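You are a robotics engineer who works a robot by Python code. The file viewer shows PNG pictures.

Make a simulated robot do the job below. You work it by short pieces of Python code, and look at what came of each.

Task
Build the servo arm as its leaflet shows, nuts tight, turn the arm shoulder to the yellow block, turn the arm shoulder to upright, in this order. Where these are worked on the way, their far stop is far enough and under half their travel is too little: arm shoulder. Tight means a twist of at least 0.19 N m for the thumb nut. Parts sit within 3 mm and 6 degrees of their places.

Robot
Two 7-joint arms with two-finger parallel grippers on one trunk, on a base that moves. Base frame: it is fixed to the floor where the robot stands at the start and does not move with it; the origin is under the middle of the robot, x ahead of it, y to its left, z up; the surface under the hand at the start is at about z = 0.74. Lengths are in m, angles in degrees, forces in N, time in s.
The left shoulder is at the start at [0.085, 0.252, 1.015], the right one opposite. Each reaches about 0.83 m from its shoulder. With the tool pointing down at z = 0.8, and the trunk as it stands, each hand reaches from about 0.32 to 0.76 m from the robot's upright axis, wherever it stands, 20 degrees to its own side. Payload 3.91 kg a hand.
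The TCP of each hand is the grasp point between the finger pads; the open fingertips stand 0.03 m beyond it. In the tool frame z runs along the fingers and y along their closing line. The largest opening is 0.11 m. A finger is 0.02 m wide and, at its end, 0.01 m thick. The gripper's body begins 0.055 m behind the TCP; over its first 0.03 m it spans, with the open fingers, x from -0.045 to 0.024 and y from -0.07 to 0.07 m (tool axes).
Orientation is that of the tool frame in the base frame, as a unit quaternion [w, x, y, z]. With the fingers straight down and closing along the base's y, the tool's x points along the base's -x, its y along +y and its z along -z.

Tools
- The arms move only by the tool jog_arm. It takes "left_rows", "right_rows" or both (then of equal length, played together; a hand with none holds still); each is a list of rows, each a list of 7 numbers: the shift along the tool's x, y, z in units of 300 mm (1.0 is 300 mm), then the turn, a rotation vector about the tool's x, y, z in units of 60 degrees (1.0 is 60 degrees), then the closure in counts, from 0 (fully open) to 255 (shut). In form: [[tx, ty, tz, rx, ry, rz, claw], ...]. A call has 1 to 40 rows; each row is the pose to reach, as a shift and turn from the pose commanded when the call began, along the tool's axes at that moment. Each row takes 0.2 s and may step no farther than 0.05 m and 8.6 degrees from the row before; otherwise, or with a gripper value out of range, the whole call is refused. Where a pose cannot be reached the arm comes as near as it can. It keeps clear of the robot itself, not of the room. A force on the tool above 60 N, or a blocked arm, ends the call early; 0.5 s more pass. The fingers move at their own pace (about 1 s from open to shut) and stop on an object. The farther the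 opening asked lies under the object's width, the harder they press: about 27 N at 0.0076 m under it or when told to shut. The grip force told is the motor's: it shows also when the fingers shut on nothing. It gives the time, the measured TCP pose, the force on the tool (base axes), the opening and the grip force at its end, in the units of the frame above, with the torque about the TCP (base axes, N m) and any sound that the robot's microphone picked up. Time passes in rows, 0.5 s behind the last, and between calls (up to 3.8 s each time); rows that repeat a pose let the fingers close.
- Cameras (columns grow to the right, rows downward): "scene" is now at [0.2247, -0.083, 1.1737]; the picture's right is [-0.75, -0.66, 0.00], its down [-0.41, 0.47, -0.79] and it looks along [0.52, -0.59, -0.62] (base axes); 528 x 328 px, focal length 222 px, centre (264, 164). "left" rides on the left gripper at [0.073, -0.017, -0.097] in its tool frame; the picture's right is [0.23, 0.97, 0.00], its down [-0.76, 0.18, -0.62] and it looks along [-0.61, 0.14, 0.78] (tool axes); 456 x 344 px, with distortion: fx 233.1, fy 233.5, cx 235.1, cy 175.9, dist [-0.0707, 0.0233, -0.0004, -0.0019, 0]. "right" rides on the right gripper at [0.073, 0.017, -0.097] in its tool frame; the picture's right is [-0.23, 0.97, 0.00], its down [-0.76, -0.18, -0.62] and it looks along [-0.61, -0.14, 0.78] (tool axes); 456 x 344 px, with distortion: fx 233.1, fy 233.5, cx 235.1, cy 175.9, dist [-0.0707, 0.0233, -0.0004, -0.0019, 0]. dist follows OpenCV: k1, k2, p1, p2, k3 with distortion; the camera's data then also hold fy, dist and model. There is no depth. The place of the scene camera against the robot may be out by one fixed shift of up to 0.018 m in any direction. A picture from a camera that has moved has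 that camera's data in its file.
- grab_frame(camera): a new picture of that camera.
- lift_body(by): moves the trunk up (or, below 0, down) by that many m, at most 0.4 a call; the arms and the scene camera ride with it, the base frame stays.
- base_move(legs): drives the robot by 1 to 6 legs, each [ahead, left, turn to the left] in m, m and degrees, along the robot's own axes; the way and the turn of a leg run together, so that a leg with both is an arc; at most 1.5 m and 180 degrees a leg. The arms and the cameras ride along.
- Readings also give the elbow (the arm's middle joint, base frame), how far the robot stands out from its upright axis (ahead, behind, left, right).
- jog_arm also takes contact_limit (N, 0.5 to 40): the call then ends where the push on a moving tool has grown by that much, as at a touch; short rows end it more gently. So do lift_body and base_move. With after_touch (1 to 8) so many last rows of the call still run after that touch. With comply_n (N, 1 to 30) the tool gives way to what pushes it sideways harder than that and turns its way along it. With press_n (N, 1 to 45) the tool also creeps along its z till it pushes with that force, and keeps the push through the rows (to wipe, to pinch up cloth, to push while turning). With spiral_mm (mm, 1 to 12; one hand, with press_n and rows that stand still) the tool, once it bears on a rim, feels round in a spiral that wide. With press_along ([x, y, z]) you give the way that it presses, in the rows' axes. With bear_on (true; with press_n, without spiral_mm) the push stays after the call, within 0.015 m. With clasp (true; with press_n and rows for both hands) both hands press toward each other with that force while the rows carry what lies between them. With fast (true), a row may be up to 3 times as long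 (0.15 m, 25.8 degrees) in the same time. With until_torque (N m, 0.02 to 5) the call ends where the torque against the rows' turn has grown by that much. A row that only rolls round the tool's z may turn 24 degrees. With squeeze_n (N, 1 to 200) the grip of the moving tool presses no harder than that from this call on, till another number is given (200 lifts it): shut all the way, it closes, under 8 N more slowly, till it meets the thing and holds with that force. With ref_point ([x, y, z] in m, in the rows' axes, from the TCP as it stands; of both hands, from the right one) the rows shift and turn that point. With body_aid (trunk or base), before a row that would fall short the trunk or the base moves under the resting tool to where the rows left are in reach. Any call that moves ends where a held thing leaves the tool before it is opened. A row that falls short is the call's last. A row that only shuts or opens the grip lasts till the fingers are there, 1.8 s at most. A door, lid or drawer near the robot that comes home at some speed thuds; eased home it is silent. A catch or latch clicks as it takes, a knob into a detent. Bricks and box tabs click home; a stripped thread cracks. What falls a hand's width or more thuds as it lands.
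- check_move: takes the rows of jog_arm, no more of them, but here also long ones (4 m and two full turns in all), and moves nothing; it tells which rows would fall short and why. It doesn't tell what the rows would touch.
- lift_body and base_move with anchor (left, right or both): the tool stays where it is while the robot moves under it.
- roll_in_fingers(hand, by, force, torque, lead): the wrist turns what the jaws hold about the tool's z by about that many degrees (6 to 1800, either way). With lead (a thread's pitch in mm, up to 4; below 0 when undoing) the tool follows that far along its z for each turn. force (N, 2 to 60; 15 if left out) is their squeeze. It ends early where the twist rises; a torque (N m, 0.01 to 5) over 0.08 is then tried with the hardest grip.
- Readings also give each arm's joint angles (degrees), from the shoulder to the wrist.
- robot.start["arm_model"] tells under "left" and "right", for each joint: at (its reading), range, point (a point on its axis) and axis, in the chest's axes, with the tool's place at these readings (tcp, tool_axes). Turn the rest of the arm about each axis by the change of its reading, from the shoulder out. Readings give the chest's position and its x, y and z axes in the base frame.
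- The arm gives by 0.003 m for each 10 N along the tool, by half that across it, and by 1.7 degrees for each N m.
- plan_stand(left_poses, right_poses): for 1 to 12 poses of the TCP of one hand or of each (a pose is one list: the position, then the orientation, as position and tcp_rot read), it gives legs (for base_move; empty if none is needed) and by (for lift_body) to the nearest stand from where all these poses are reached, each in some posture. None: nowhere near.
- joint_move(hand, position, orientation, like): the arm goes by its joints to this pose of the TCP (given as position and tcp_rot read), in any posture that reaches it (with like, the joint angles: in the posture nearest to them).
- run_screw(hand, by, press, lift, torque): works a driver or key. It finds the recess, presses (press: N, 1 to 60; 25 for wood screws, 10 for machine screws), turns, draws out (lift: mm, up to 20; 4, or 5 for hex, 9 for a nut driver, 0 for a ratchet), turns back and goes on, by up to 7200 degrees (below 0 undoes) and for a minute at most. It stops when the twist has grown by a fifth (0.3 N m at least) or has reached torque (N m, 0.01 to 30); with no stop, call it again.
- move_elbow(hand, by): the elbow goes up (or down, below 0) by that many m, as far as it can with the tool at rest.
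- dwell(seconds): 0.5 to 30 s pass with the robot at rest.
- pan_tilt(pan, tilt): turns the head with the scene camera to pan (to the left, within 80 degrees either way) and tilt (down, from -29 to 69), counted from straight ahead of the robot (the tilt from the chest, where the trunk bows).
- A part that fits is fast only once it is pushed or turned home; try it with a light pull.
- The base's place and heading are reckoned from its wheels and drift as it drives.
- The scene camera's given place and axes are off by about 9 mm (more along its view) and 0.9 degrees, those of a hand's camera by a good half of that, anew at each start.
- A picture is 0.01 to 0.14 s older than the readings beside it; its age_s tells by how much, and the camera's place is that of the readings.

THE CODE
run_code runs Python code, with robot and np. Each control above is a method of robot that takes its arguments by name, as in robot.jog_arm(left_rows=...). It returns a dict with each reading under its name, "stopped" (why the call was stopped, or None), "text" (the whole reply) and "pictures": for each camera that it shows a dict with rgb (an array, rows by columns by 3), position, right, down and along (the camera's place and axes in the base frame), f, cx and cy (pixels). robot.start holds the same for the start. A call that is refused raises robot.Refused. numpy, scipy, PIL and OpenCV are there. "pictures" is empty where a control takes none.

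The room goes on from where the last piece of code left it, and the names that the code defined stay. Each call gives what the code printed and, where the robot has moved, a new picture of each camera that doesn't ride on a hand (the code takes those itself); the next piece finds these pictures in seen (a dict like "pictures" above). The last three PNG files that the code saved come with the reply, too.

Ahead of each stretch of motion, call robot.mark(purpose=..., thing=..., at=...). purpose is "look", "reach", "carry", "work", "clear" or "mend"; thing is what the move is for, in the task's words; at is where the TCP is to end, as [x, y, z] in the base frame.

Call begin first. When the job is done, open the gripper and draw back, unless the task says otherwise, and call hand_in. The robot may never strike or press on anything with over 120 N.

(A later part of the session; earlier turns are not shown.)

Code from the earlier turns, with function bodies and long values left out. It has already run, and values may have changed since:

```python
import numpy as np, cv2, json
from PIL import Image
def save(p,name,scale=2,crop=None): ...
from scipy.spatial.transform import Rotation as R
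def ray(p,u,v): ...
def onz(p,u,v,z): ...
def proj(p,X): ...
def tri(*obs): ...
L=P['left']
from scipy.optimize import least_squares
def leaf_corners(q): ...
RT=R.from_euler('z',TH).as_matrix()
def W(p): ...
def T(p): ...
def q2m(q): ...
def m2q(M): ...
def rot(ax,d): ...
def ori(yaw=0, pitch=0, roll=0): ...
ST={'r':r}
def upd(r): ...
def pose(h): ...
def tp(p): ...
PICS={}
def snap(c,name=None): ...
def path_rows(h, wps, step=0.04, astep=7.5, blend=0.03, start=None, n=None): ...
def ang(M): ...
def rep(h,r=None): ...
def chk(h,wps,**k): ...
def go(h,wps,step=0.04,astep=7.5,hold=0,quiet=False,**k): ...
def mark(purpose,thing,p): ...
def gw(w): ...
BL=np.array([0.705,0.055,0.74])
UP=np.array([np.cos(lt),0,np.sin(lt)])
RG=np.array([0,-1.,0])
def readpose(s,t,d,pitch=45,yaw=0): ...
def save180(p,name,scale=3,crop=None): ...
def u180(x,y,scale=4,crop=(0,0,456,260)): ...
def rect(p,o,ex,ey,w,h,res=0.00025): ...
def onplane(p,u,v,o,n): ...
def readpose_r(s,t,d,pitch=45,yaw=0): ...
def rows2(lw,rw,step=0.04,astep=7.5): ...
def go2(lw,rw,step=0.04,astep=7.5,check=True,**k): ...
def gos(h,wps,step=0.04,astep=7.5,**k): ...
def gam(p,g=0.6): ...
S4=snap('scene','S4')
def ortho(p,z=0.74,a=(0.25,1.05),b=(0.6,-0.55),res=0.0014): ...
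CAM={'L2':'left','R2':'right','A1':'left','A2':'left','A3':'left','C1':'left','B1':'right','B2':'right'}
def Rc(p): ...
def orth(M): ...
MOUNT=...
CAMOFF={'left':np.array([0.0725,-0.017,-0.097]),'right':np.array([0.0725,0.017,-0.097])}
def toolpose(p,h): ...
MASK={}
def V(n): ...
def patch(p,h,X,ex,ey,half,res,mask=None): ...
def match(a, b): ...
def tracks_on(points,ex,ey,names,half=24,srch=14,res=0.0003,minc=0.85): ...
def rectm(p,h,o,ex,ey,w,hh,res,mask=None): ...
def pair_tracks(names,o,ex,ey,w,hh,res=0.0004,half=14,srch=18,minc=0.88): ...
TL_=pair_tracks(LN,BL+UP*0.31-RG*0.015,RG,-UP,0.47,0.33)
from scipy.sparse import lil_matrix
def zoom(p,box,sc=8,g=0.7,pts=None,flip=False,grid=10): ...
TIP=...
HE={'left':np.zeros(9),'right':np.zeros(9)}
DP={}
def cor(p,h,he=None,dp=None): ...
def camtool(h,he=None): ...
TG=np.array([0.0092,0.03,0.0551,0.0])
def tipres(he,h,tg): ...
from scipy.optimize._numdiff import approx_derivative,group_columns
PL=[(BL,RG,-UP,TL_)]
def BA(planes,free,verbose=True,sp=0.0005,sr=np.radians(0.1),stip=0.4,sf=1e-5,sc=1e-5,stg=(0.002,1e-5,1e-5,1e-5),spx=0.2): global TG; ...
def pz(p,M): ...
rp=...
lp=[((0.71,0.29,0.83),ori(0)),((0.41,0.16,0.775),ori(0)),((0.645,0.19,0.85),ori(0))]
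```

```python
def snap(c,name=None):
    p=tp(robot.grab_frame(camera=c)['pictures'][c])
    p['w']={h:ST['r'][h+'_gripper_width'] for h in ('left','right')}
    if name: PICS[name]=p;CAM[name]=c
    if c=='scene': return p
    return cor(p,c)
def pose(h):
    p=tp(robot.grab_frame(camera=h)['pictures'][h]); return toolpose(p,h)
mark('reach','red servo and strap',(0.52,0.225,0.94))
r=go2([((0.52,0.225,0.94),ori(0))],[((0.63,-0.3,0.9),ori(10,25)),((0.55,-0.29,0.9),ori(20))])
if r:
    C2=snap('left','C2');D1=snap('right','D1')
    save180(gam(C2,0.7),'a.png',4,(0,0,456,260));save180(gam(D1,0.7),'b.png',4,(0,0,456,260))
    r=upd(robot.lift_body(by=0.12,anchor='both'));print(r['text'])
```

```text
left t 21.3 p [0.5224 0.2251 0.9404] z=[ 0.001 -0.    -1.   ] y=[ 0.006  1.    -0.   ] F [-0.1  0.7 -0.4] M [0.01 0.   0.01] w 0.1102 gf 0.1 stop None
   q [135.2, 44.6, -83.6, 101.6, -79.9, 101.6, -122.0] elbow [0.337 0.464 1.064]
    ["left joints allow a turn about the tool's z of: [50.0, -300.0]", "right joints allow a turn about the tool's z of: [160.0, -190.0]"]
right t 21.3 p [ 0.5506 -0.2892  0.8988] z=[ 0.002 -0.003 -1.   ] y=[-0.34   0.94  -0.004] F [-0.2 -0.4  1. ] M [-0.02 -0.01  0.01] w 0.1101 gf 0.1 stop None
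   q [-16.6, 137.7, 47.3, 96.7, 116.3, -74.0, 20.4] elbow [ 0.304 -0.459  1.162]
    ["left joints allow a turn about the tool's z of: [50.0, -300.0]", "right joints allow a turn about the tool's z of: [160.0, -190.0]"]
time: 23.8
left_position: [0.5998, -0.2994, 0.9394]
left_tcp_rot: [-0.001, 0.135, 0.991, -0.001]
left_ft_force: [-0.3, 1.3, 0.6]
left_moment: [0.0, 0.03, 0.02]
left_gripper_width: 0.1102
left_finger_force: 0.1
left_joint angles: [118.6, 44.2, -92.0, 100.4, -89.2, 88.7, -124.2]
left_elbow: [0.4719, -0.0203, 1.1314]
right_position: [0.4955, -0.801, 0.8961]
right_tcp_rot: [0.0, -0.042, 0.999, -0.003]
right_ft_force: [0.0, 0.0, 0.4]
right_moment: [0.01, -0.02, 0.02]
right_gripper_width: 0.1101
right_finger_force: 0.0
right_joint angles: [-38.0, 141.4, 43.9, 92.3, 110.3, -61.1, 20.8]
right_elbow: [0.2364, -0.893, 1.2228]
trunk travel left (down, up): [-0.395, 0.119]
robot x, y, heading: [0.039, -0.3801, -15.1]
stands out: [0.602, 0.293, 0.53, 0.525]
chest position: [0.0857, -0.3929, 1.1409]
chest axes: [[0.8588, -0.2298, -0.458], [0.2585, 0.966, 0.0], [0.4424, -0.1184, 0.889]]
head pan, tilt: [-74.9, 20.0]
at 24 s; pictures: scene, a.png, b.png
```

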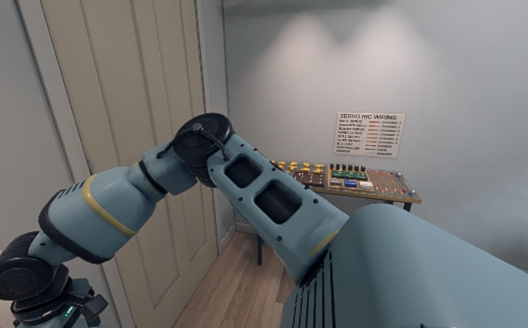

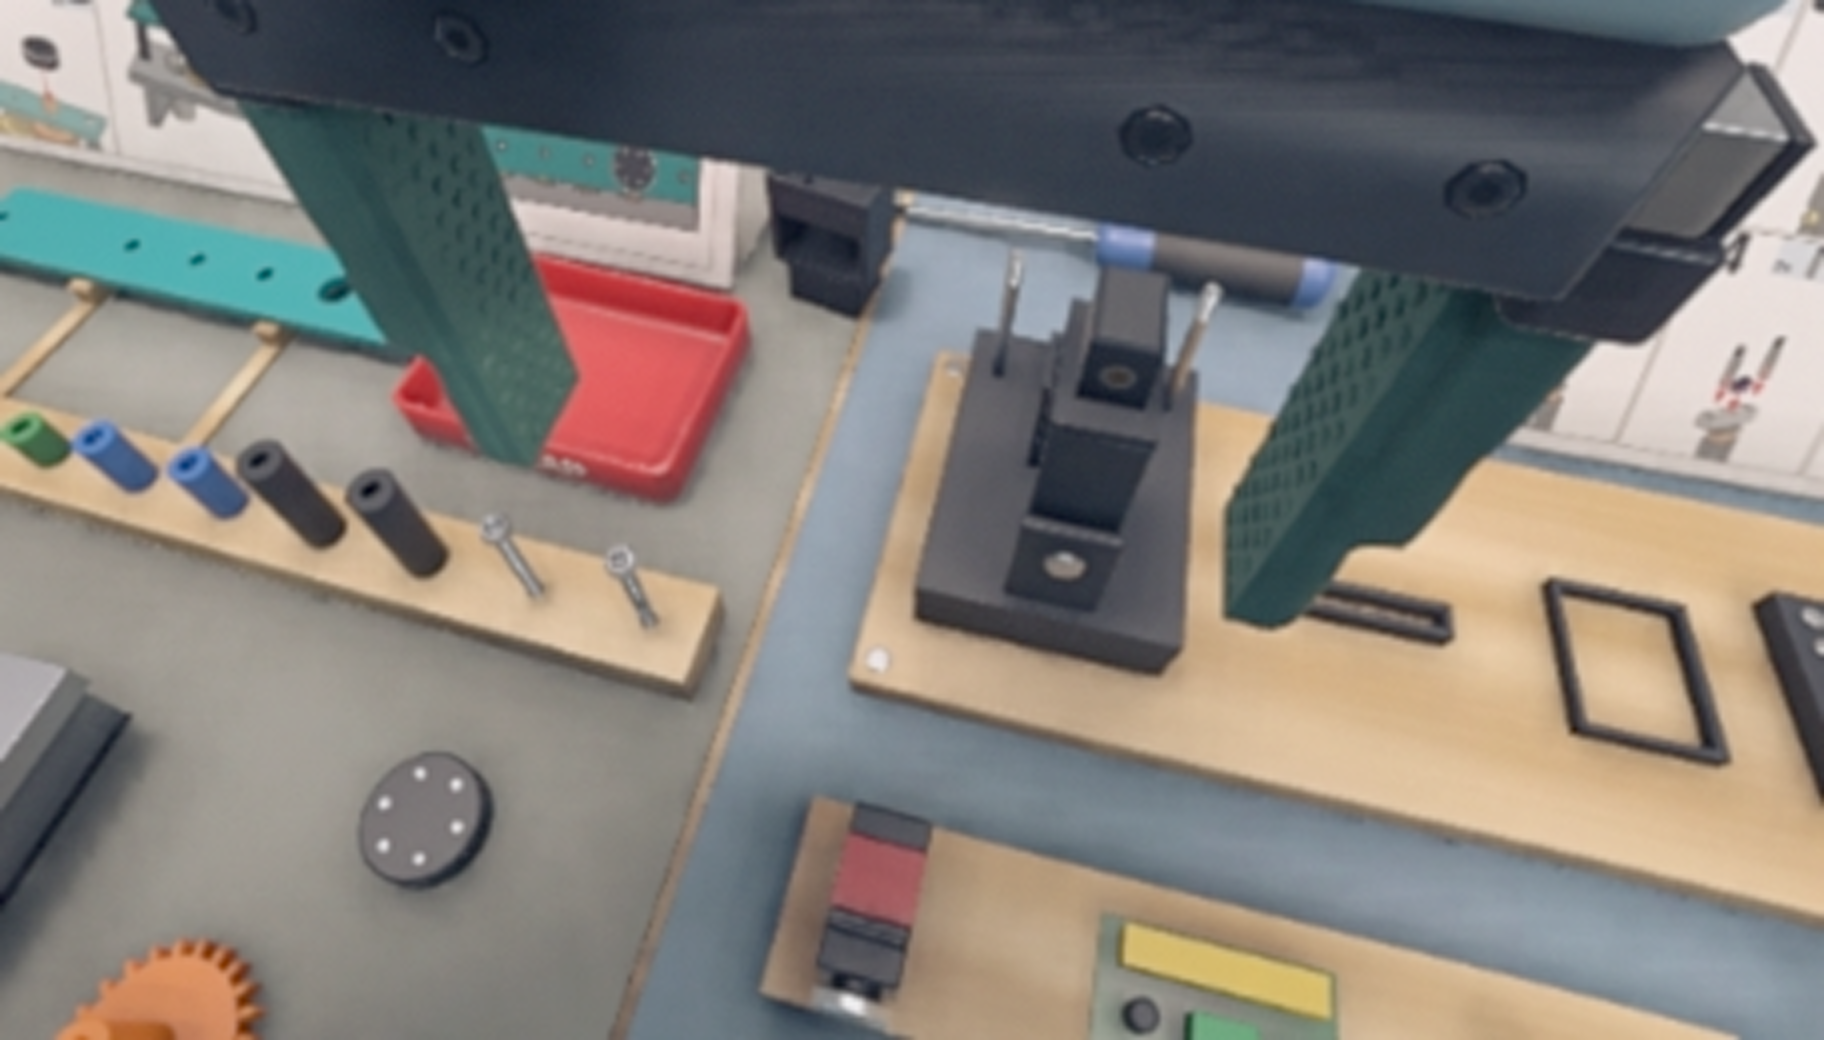

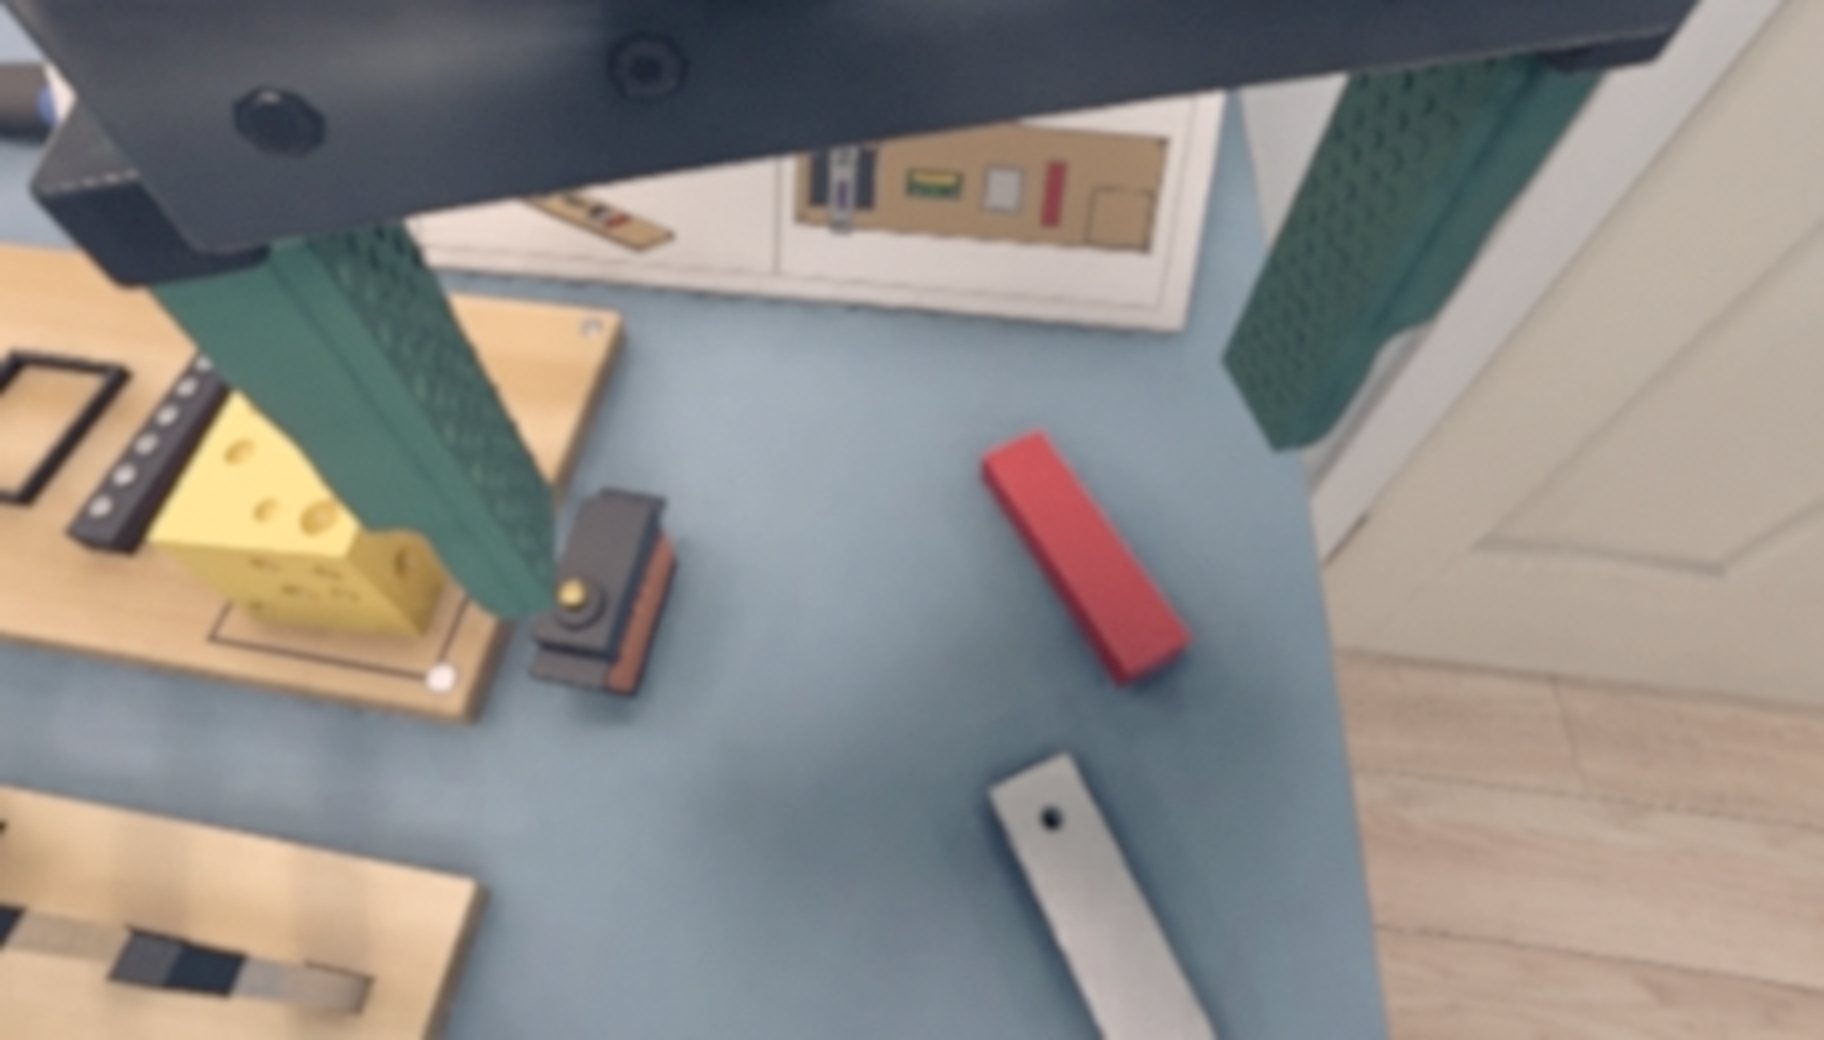

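```python
mark('look','forked link and bench edge',pose('left')[0])
upd(robot.pan_tilt(pan=70,tilt=45))
S6=snap('scene','S6');save(gam(S6,0.65),'a.png',3);print(S6['position'])
```

```text
[0.1527 0.0968 1.2854]
at 27 s; pictures: scene, a.png
```

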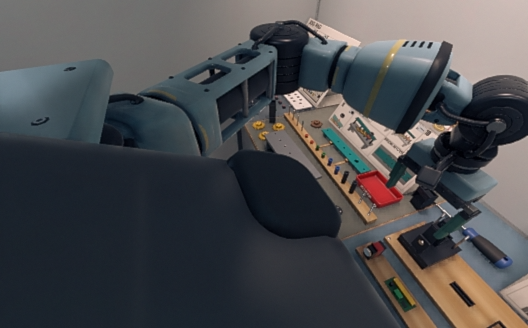

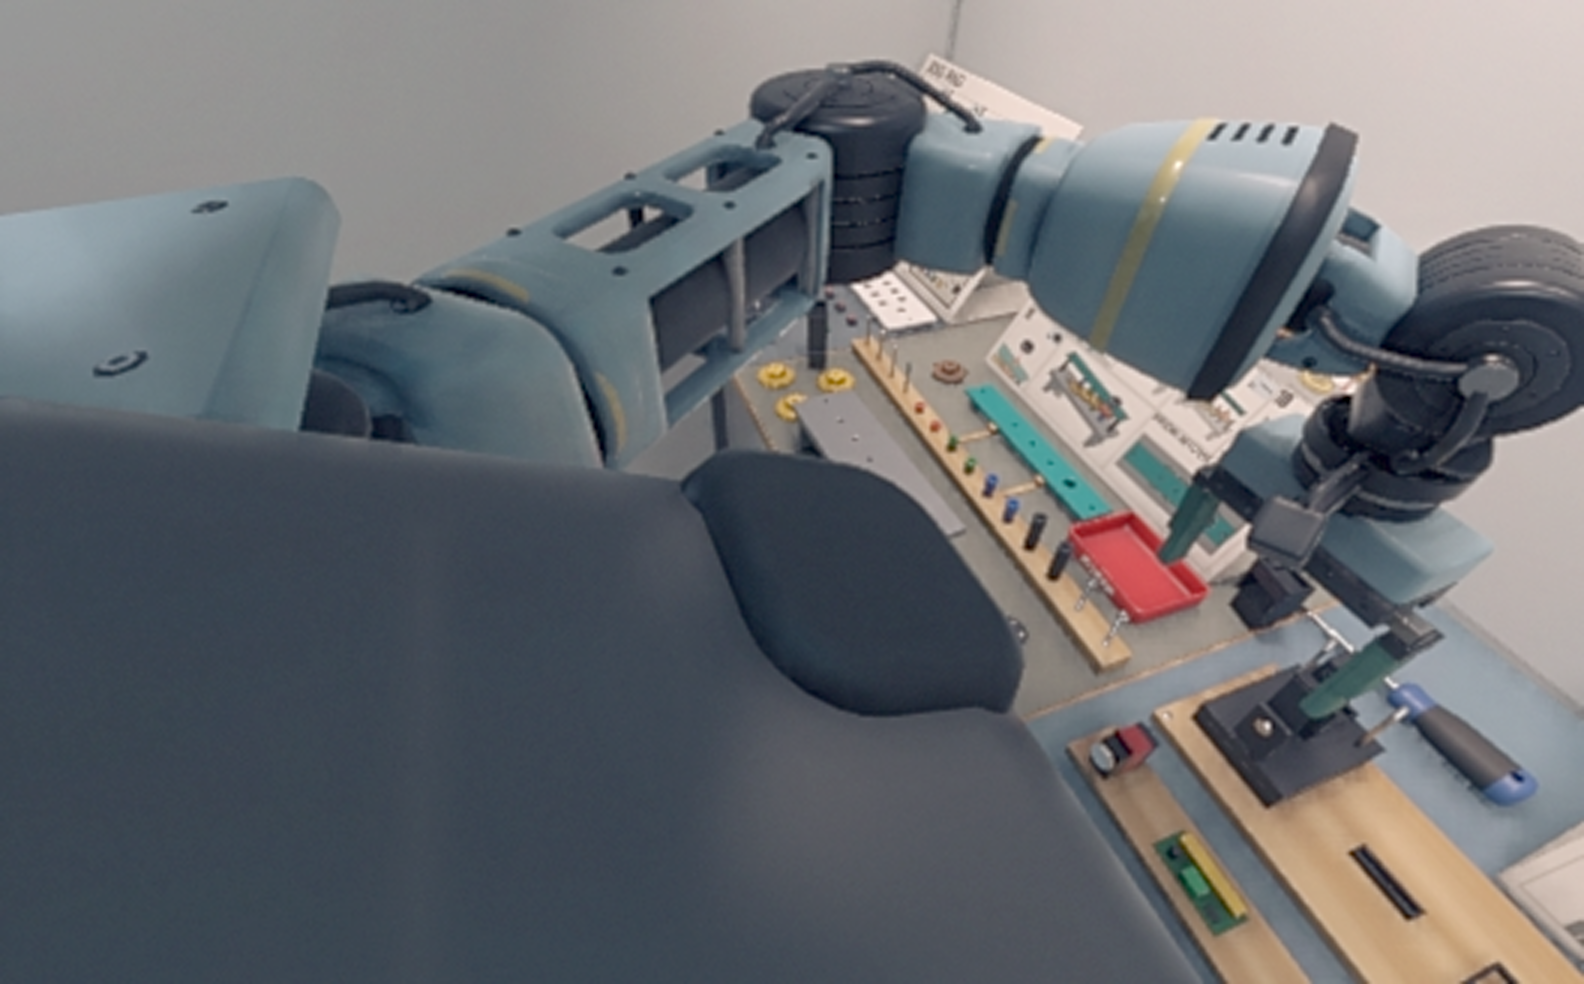

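```python
Image.fromarray(zoom(S6,(235,80,335,150),14,0.6)).save('a.png')
print(onz(S6,818/3,367/3,0.74))
X=onz(S6,818/3,367/3,0.74)
for z in (0.8,0.82,0.84,0.86): print(proj(S6,[X[0],X[1],z])*3)
Lt=tp(L);print(proj(Lt,X),proj(S4,X))
```

```text
[0.4597 0.8357 0.74  ]
[[819.2318 330.1081]]
[[819.662 317.027]]
[[820.1059 303.5259]]
[[820.5644 289.5845]]
[[342.0866 191.5097]] [[203.7438 100.414 ]]
at 27 s; pictures: a.png
```

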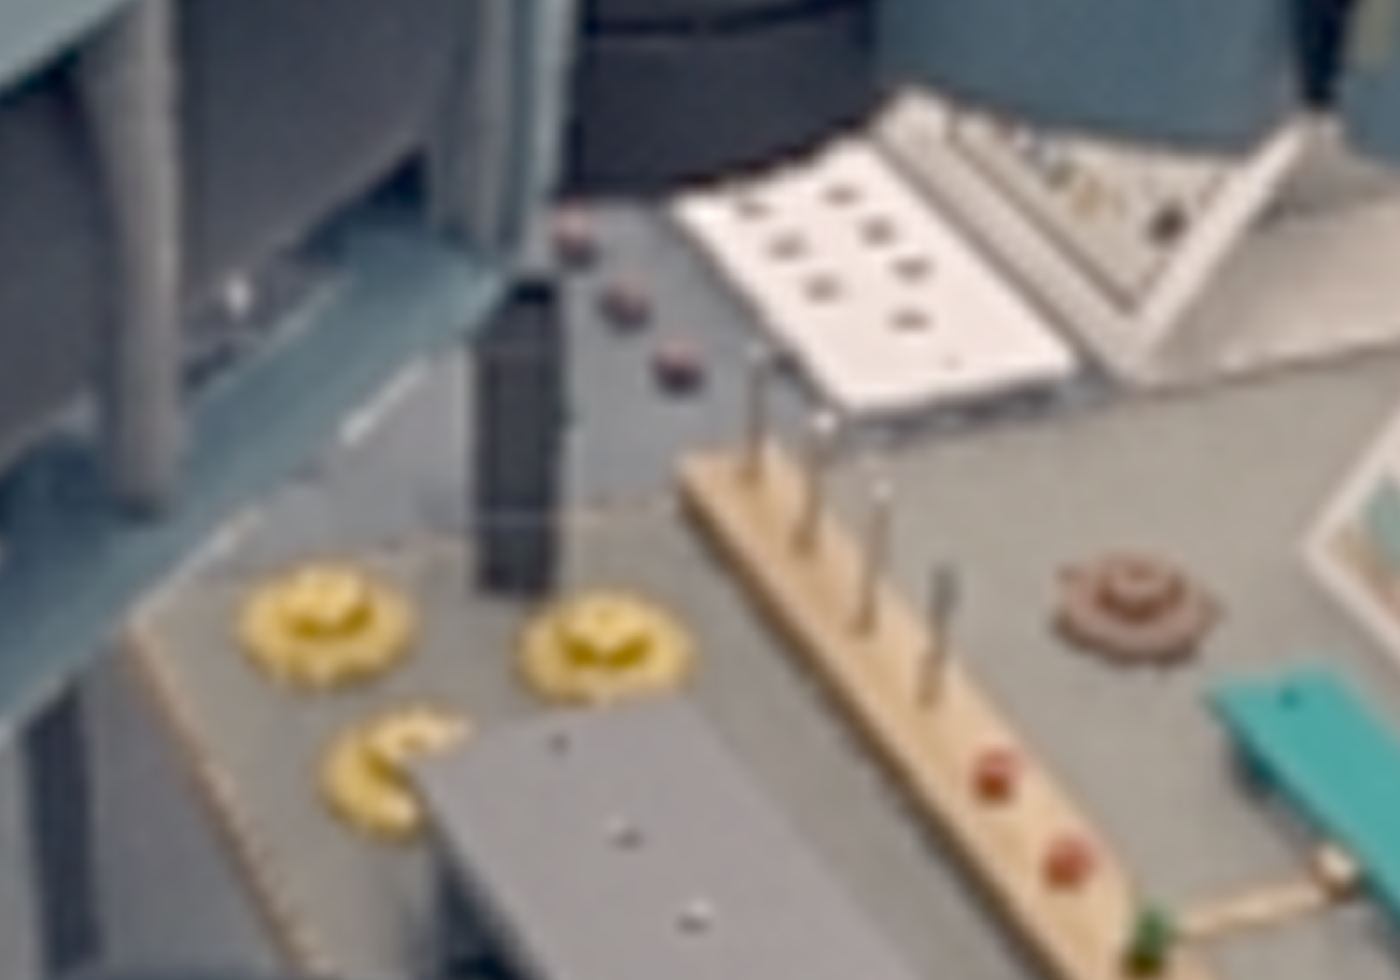

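```python
import time
TP={'left':{'red':((0.478,0.222,0.81),ori(0)),'redP':((0.635,0.195,0.83),ori(0)),'nut':((0.41,0.16,0.775),ori(0)),'nutP':((0.645,0.165,0.85),ori(0)),'up':((0.71,0.285,0.83),ori(-15)),'fore':((0.46,0.85,0.84),ori(30)),'foreP':((0.575,0.195,1.08),ori(0)),'pin90':((0.53,0.195,0.86),ori(0,90)),'pin45':((0.53,0.195,0.88),ori(0,50))},
'right':{'strap':((0.505,-0.335,0.775),ori(25)),'strapP':((0.645,0.195,0.85),ori(90)),'cover':((0.615,-0.335,0.775),ori(33)),'palm':((0.41,-0.315,0.78),ori(-70)),'horn':((0.41,-0.075,0.775),ori(0)),'sink':((0.41,0.015,0.78),ori(-15)),'top':((0.565,0.195,1.17),ori(0)),'top90':((0.565,0.195,1.17),ori(90)),'pin90':((0.53,0.195,0.86),ori(0,90))}}
t0=time.time()
for a0,b0 in [(0.1,0.15),(0.15,0.15),(0.2,0.15),(0.15,0.2)]:
    bad=[]
    for h in TP:
        for n,(p,M) in TP[h].items():
            r=robot.plan_stand(**{h+'_poses':[pz(np.array(p)-[a0,b0,0],M)]})
            if r.get('legs') or r.get('by'): bad.append((h[0],n,r.get('legs'),r.get('by')))
    print(a0,b0,bad,round(time.time()-t0))
```

```text
0.1 0.15 [('l', 'redP', [], -0.1), ('l', 'nutP', [[0.0, -0.075, 0.0]], 0.0), ('l', 'up', [[0.075, 0.0, 0.0]], 0.0), ('l', 'fore', [[0.075, 0.0, 0.0]], 0.0), ('r', 'strapP', [[0.075, 0.0, 0.0]], 0.0), ('r', 'cover', [], -0.1), ('r', 'top', [[0.0, 0.075, 0.0]], 0.0), ('r', 'top90', [[0.0, 0.075, 0.0]], 0.0)] 6
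0.15 0.15 [('l', 'up', [], -0.1), ('l', 'fore', [], -0.1), ('r', 'strapP', [], -0.1)] 12
0.2 0.15 [('r', 'horn', [], 0.1), ('r', 'sink', [], 0.1)] 18
0.15 0.2 [('l', 'nutP', [], -0.1), ('l', 'up', [], -0.1)] 24
at 27 s; pictures: scene
```

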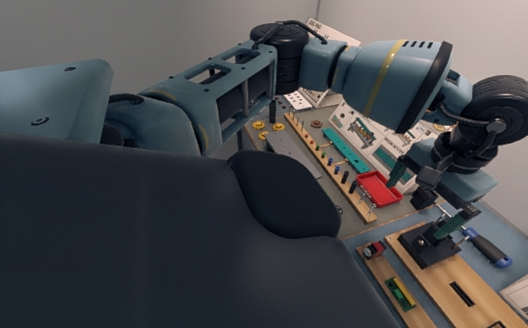

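```python
mark('look','room between trunk and bench',(0.43,-0.27,0.92))
r=gos('right',[((0.43,-0.27,0.92),ori(-25,-48))])
if r:
    D2=snap('right','D2');save(gam(D2,0.6),'a.png',3,(0,0,456,260));print(D2['position'])
```

```text
right t 28.9 p [ 0.4319 -0.2697  0.9191] z=[-0.676  0.315 -0.666] y=[ 0.423  0.906 -0.002] F [-0.1 -0.2 -0.3] M [-0.03  0.05 -0.01] w 0.1101 gf 0.1 stop None
   q [-46.3, 136.8, 48.6, 86.9, 145.7, -90.3, 49.9] elbow [ 0.321 -0.464  1.184]
    ["right joints allow a turn about the tool's z of: [130.0, -230.0]"]
[ 0.4618 -0.2601  1.034 ]
at 29 s; pictures: scene, a.png
```

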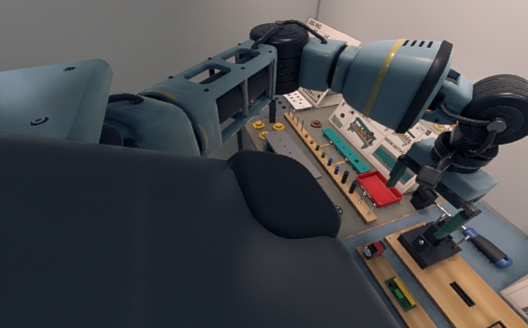

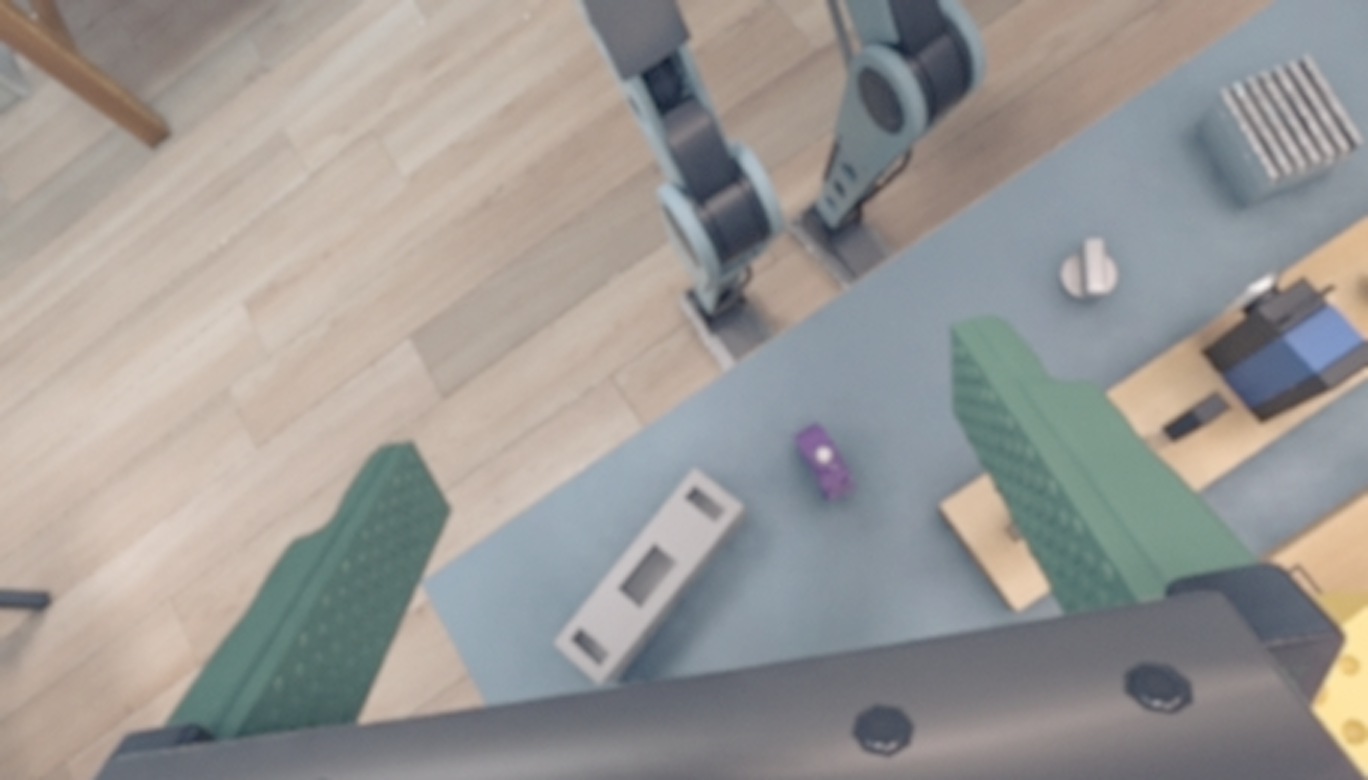

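```python
for n,u,b in (('kneeR',(735,225),-0.11),('kneeL',(945,70),0.11),('thighR',(650,40),-0.11)):
    print(n,onplane(D2,u[0]/3,u[1]/3,np.array([0,b,0]),np.array([0,1.,0])))
print(onz(D2,715/3,335/3,0.02),onz(D2,840/3,250/3,0.02))
for a0,b0 in [(0.175,0.165)]:
    bad=[]
    for h in TP:
        for n,(p,M) in TP[h].items():
            r=robot.plan_stand(**{h+'_poses':[pz(np.array(p)-[a0,b0,0],M)]})
            if r.get('legs') or r.get('by'): bad.append((h[0],n,r.get('legs'),r.get('by')))
    print(a0,b0,bad)
```

```text
kneeR [ 0.1126 -0.11    0.4395]
kneeL [0.1306 0.11   0.4781]
thighR [ 0.0339 -0.11    0.5931]
[ 0.0001 -0.1352  0.02  ] [0.006  0.0981 0.02  ]
0.175 0.165 [('r', 'horn', [], 0.1), ('r', 'sink', [], 0.1)]
at 29 s; pictures: scene
```

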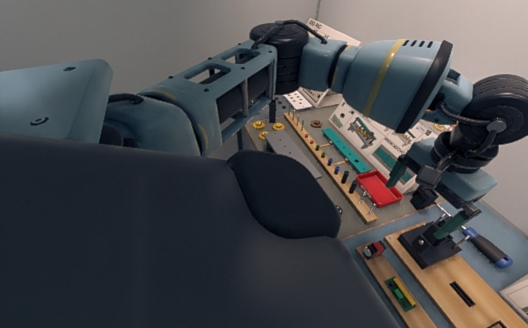

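```python
mark('reach','red servo',pose('left')[0])
r=upd(robot.base_move(legs=[[0.17,0.16,0]],anchor='both'));print(r['text'])
print(T(list(r['robot x, y, heading'][:2])+[0]))
mark('look','servo base',pose('left')[0])
upd(robot.pan_tilt(pan=-8,tilt=52))
S7=snap('scene','S7');save(gam(S7,0.7),'a.png',3)
C3=snap('left','C3');save180(gam(C3,0.7),'b.png',4,(0,0,456,260))
```

```text
time: 34.3
left_position: [0.5927, -0.302, 0.9393]
left_tcp_rot: [0.0, 0.132, 0.991, -0.001]
left_ft_force: [-0.2, 0.0, -0.3]
left_moment: [-0.01, 0.0, -0.02]
left_gripper_width: 0.1102
left_finger_force: 0.1
left_joint angles: [118.7, 26.1, -91.2, 126.7, -89.4, 88.7, -79.8]
left_elbow: [0.6987, -0.0113, 1.135]
right_position: [0.3801, -0.7553, 0.9191]
right_tcp_rot: [-0.382, 0.312, 0.858, 0.14]
right_ft_force: [-0.1, 0.0, -0.6]
right_moment: [0.01, 0.0, 0.01]
right_gripper_width: 0.1101
right_finger_force: 0.0
right_joint angles: [-26.9, 92.5, 38.2, 111.9, 121.5, -106.7, 49.9]
right_elbow: [0.1912, -0.8672, 1.1335]
trunk travel left (down, up): [-0.394, 0.121]
robot x, y, heading: [0.2417, -0.2756, -14.9]
stands out: [0.446, 0.293, 0.429, 0.648]
chest position: [0.2852, -0.2866, 1.139]
chest axes: [[0.8582, -0.2276, -0.4601], [0.2564, 0.9666, 0.0], [0.4447, -0.118, 0.8879]]
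head pan, tilt: [70.0, 44.9]
[0.1685 0.1536 0.    ]
at 36 s; pictures: scene, a.png, b.png
```

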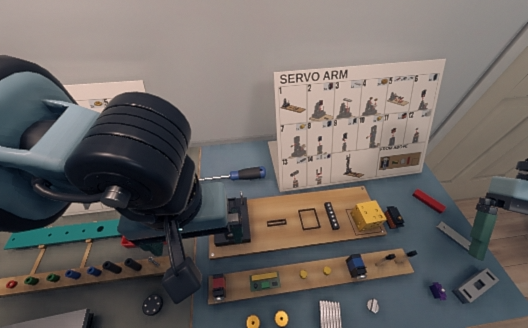

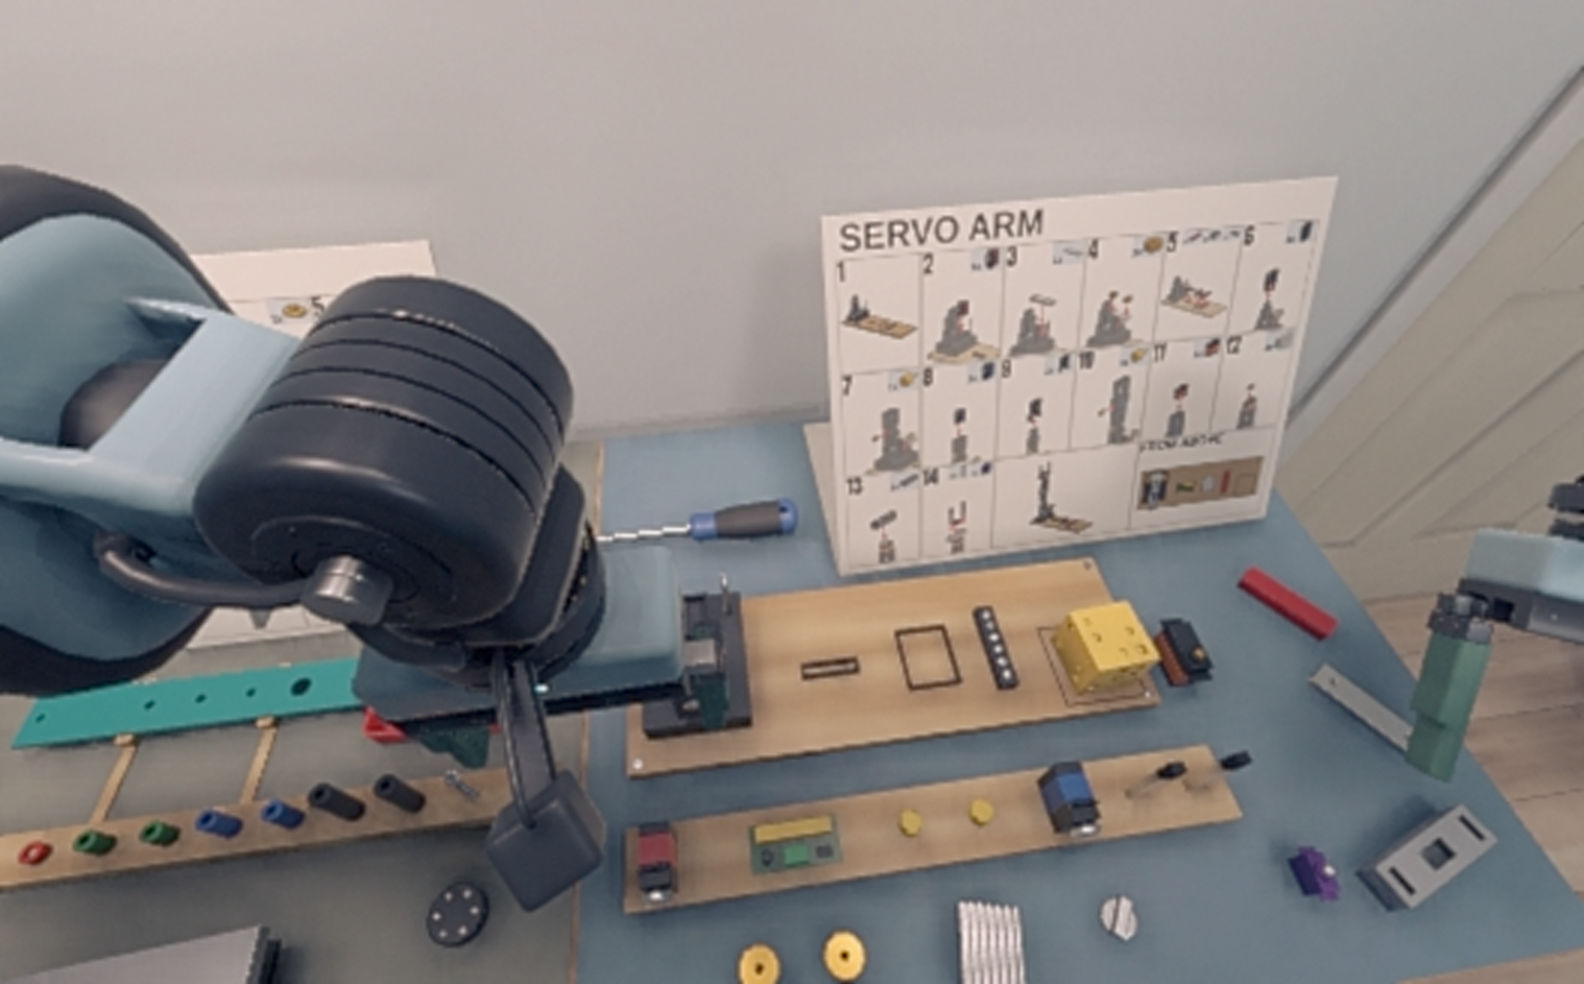

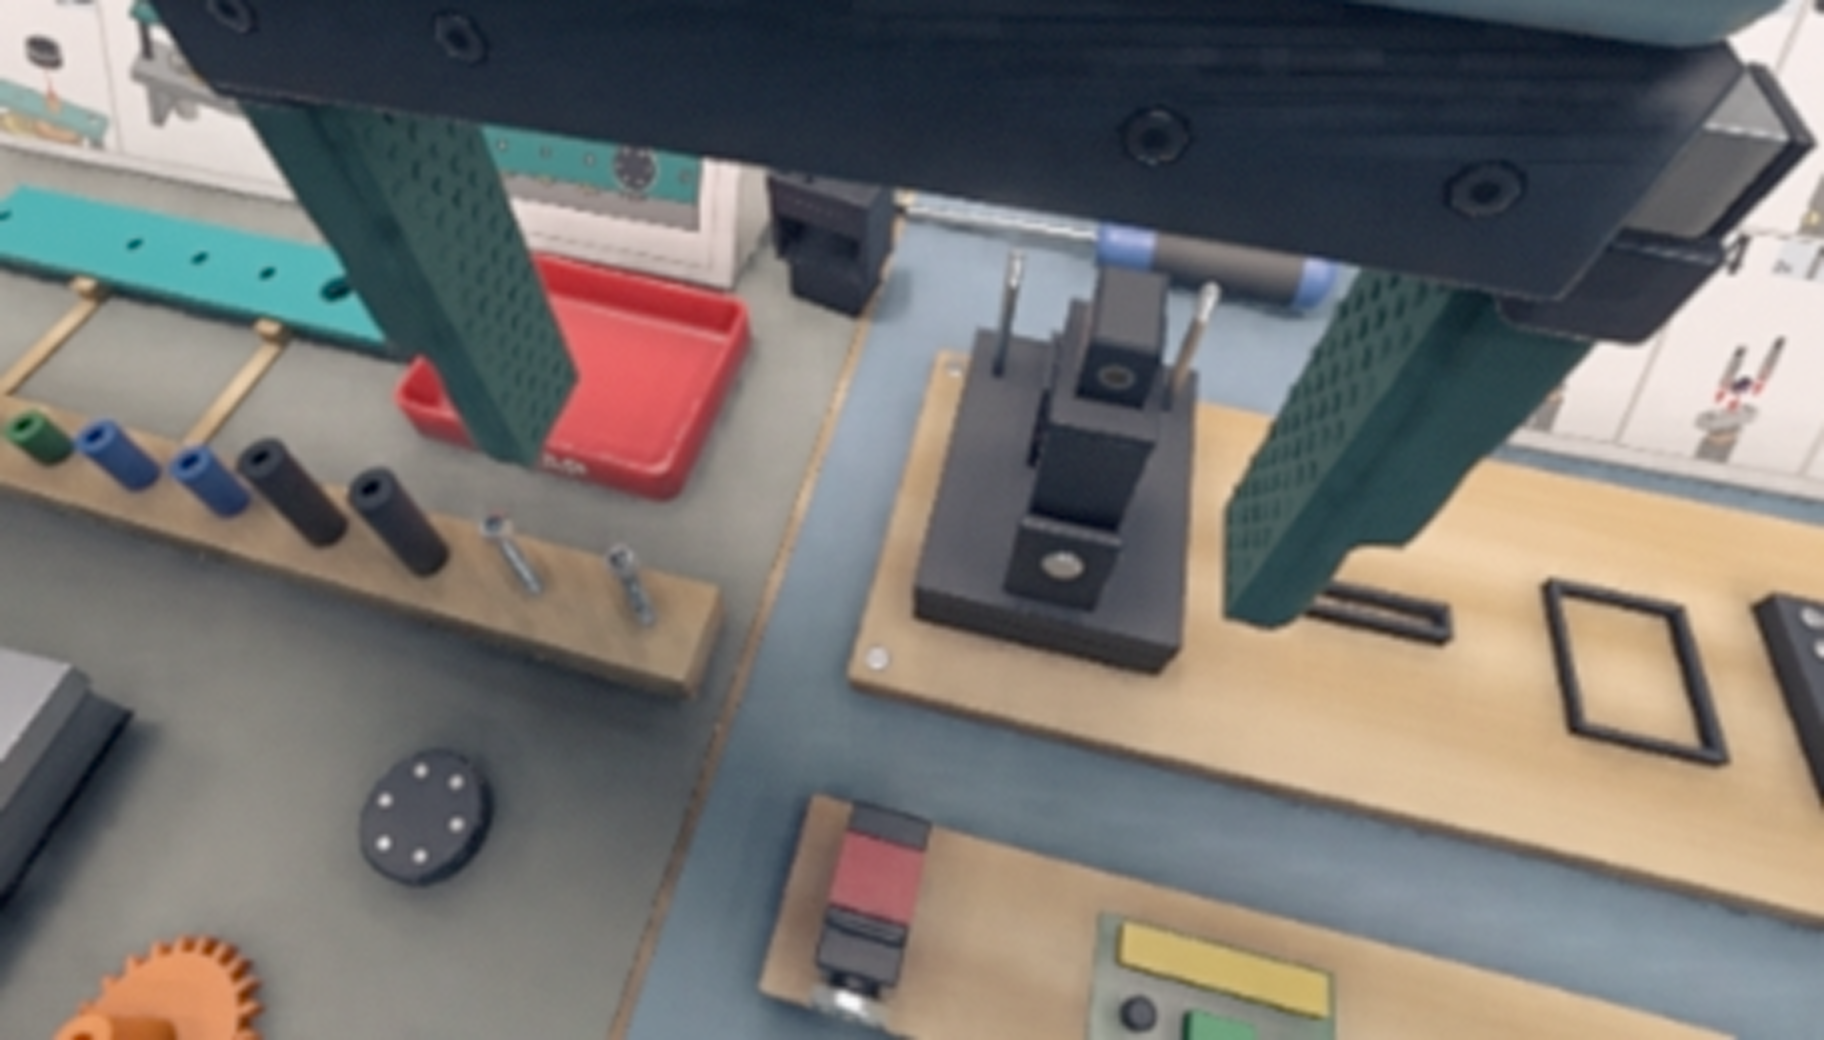

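```python
D3=snap('right','D3')
def flow(n0,n1):
    a,b=PICS[n0],PICS[n1];h=CAM[n0]
    g0=cv2.cvtColor(a['rgb'],cv2.COLOR_RGB2GRAY);g1=cv2.cvtColor(b['rgb'],cv2.COLOR_RGB2GRAY)
    m=cv2.erode(MASK[h],np.ones((11,11),np.uint8))
    if h=='right':
        mm=np.zeros_like(m);cv2.fillPoly(mm,[np.array([(150,200),(440,0),(455,0),(455,230),(160,230)])],1);m=m*mm
    p0=cv2.goodFeaturesToTrack(g0,100,0.05,5,mask=m);p1,st,e=cv2.calcOpticalFlowPyrLK(g0,g1,p0,None,winSize=(11,11))
    k=st[:,0]>0
    return np.array([onz(V(n0),*u,0.755) for u in p0[k,0]]),np.array([onz(V(n1),*u,0.755) for u in p1[k,0]])
a0,a1=flow('C2','C3');b0,b1=flow('D2','D3')
print(len(a0),np.median(a1-a0,0),len(b0),np.median(b1-b0,0))
X0=np.r_[a0,b0];X1=np.r_[a1,b1];cc=np.array([0.55,0.1,0])
def tf(x,X): return (X-cc)@rot('z',x[2]).T+cc+[x[0],x[1],0]
f2=least_squares(lambda x:(tf(x,X0)-X1)[:,:2].ravel()*1e3,[0,0,0],loss='cauchy',f_scale=0.5);print(f2.x,np.median(np.abs(f2.fun)))
OLD=[n for n in PICS if n not in('C3','D3','S7')]
for n in OLD:
    p=dict(PICS[n]);p['position']=tf(f2.x,p['position'][None])[0]
    for k in ['right','down','along']: p[k]=rot('z',f2.x[2])@p[k]
    PICS[n]=p
BL=tf(f2.x,BL[None])[0]
TL_=[(tf(f2.x,X[None])[0],o) for X,o in TL_]
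def top(n,z,a,b,res=0.0002,g=0.6,grid=0.01):
    p=V(n) if isinstance(n,str) else n
    im=rect(gam(p,g),np.array([a[1],b[0],z]),np.array([0,-1.,0]),np.array([-1.,0,0]),b[0]-b[1],a[1]-a[0],res).copy()
    if grid:
        for aa in np.arange(np.ceil(a[0]/grid)*grid,a[1],grid):
            y=int(round((a[1]-aa)/res));cv2.line(im,(0,y),(10,y),(255,0,255),1);cv2.putText(im,'%d'%round(aa*1e3),(12,y+4),0,0.4,(255,0,255),1)
        for bb in np.arange(np.ceil(b[1]/grid)*grid,b[0],grid):
            x=int(round((b[0]-bb)/res));cv2.line(im,(x,0),(x,10),(255,0,255),1);cv2.putText(im,'%d'%round(bb*1e3),(x-12,22),0,0.4,(255,0,255),1)
    return im
def out(name,*ims):
    H=max(i.shape[0] for i in ims)
    Image.fromarray(np.hstack([np.pad(i,((0,H-i.shape[0]),(0,4),(0,0))) for i in ims])).save(name)
out('a.png',zoom(PICS['C1'],(190,70,305,195),8,0.5),zoom(PICS['C3'],(150,85,250,210),8,0.5))
out('b.png',zoom(PICS['C1'],(315,45,380,105),12,0.5),zoom(PICS['C3'],(210,0,275,65),12,0.5))
```

```text
85 [-0.0063 -0.0041  0.    ] 46 [-0.0052 -0.0023  0.    ]
[-0.006  -0.0041  0.0761] 0.5247031885450559
at 36 s; pictures: a.png, b.png
```

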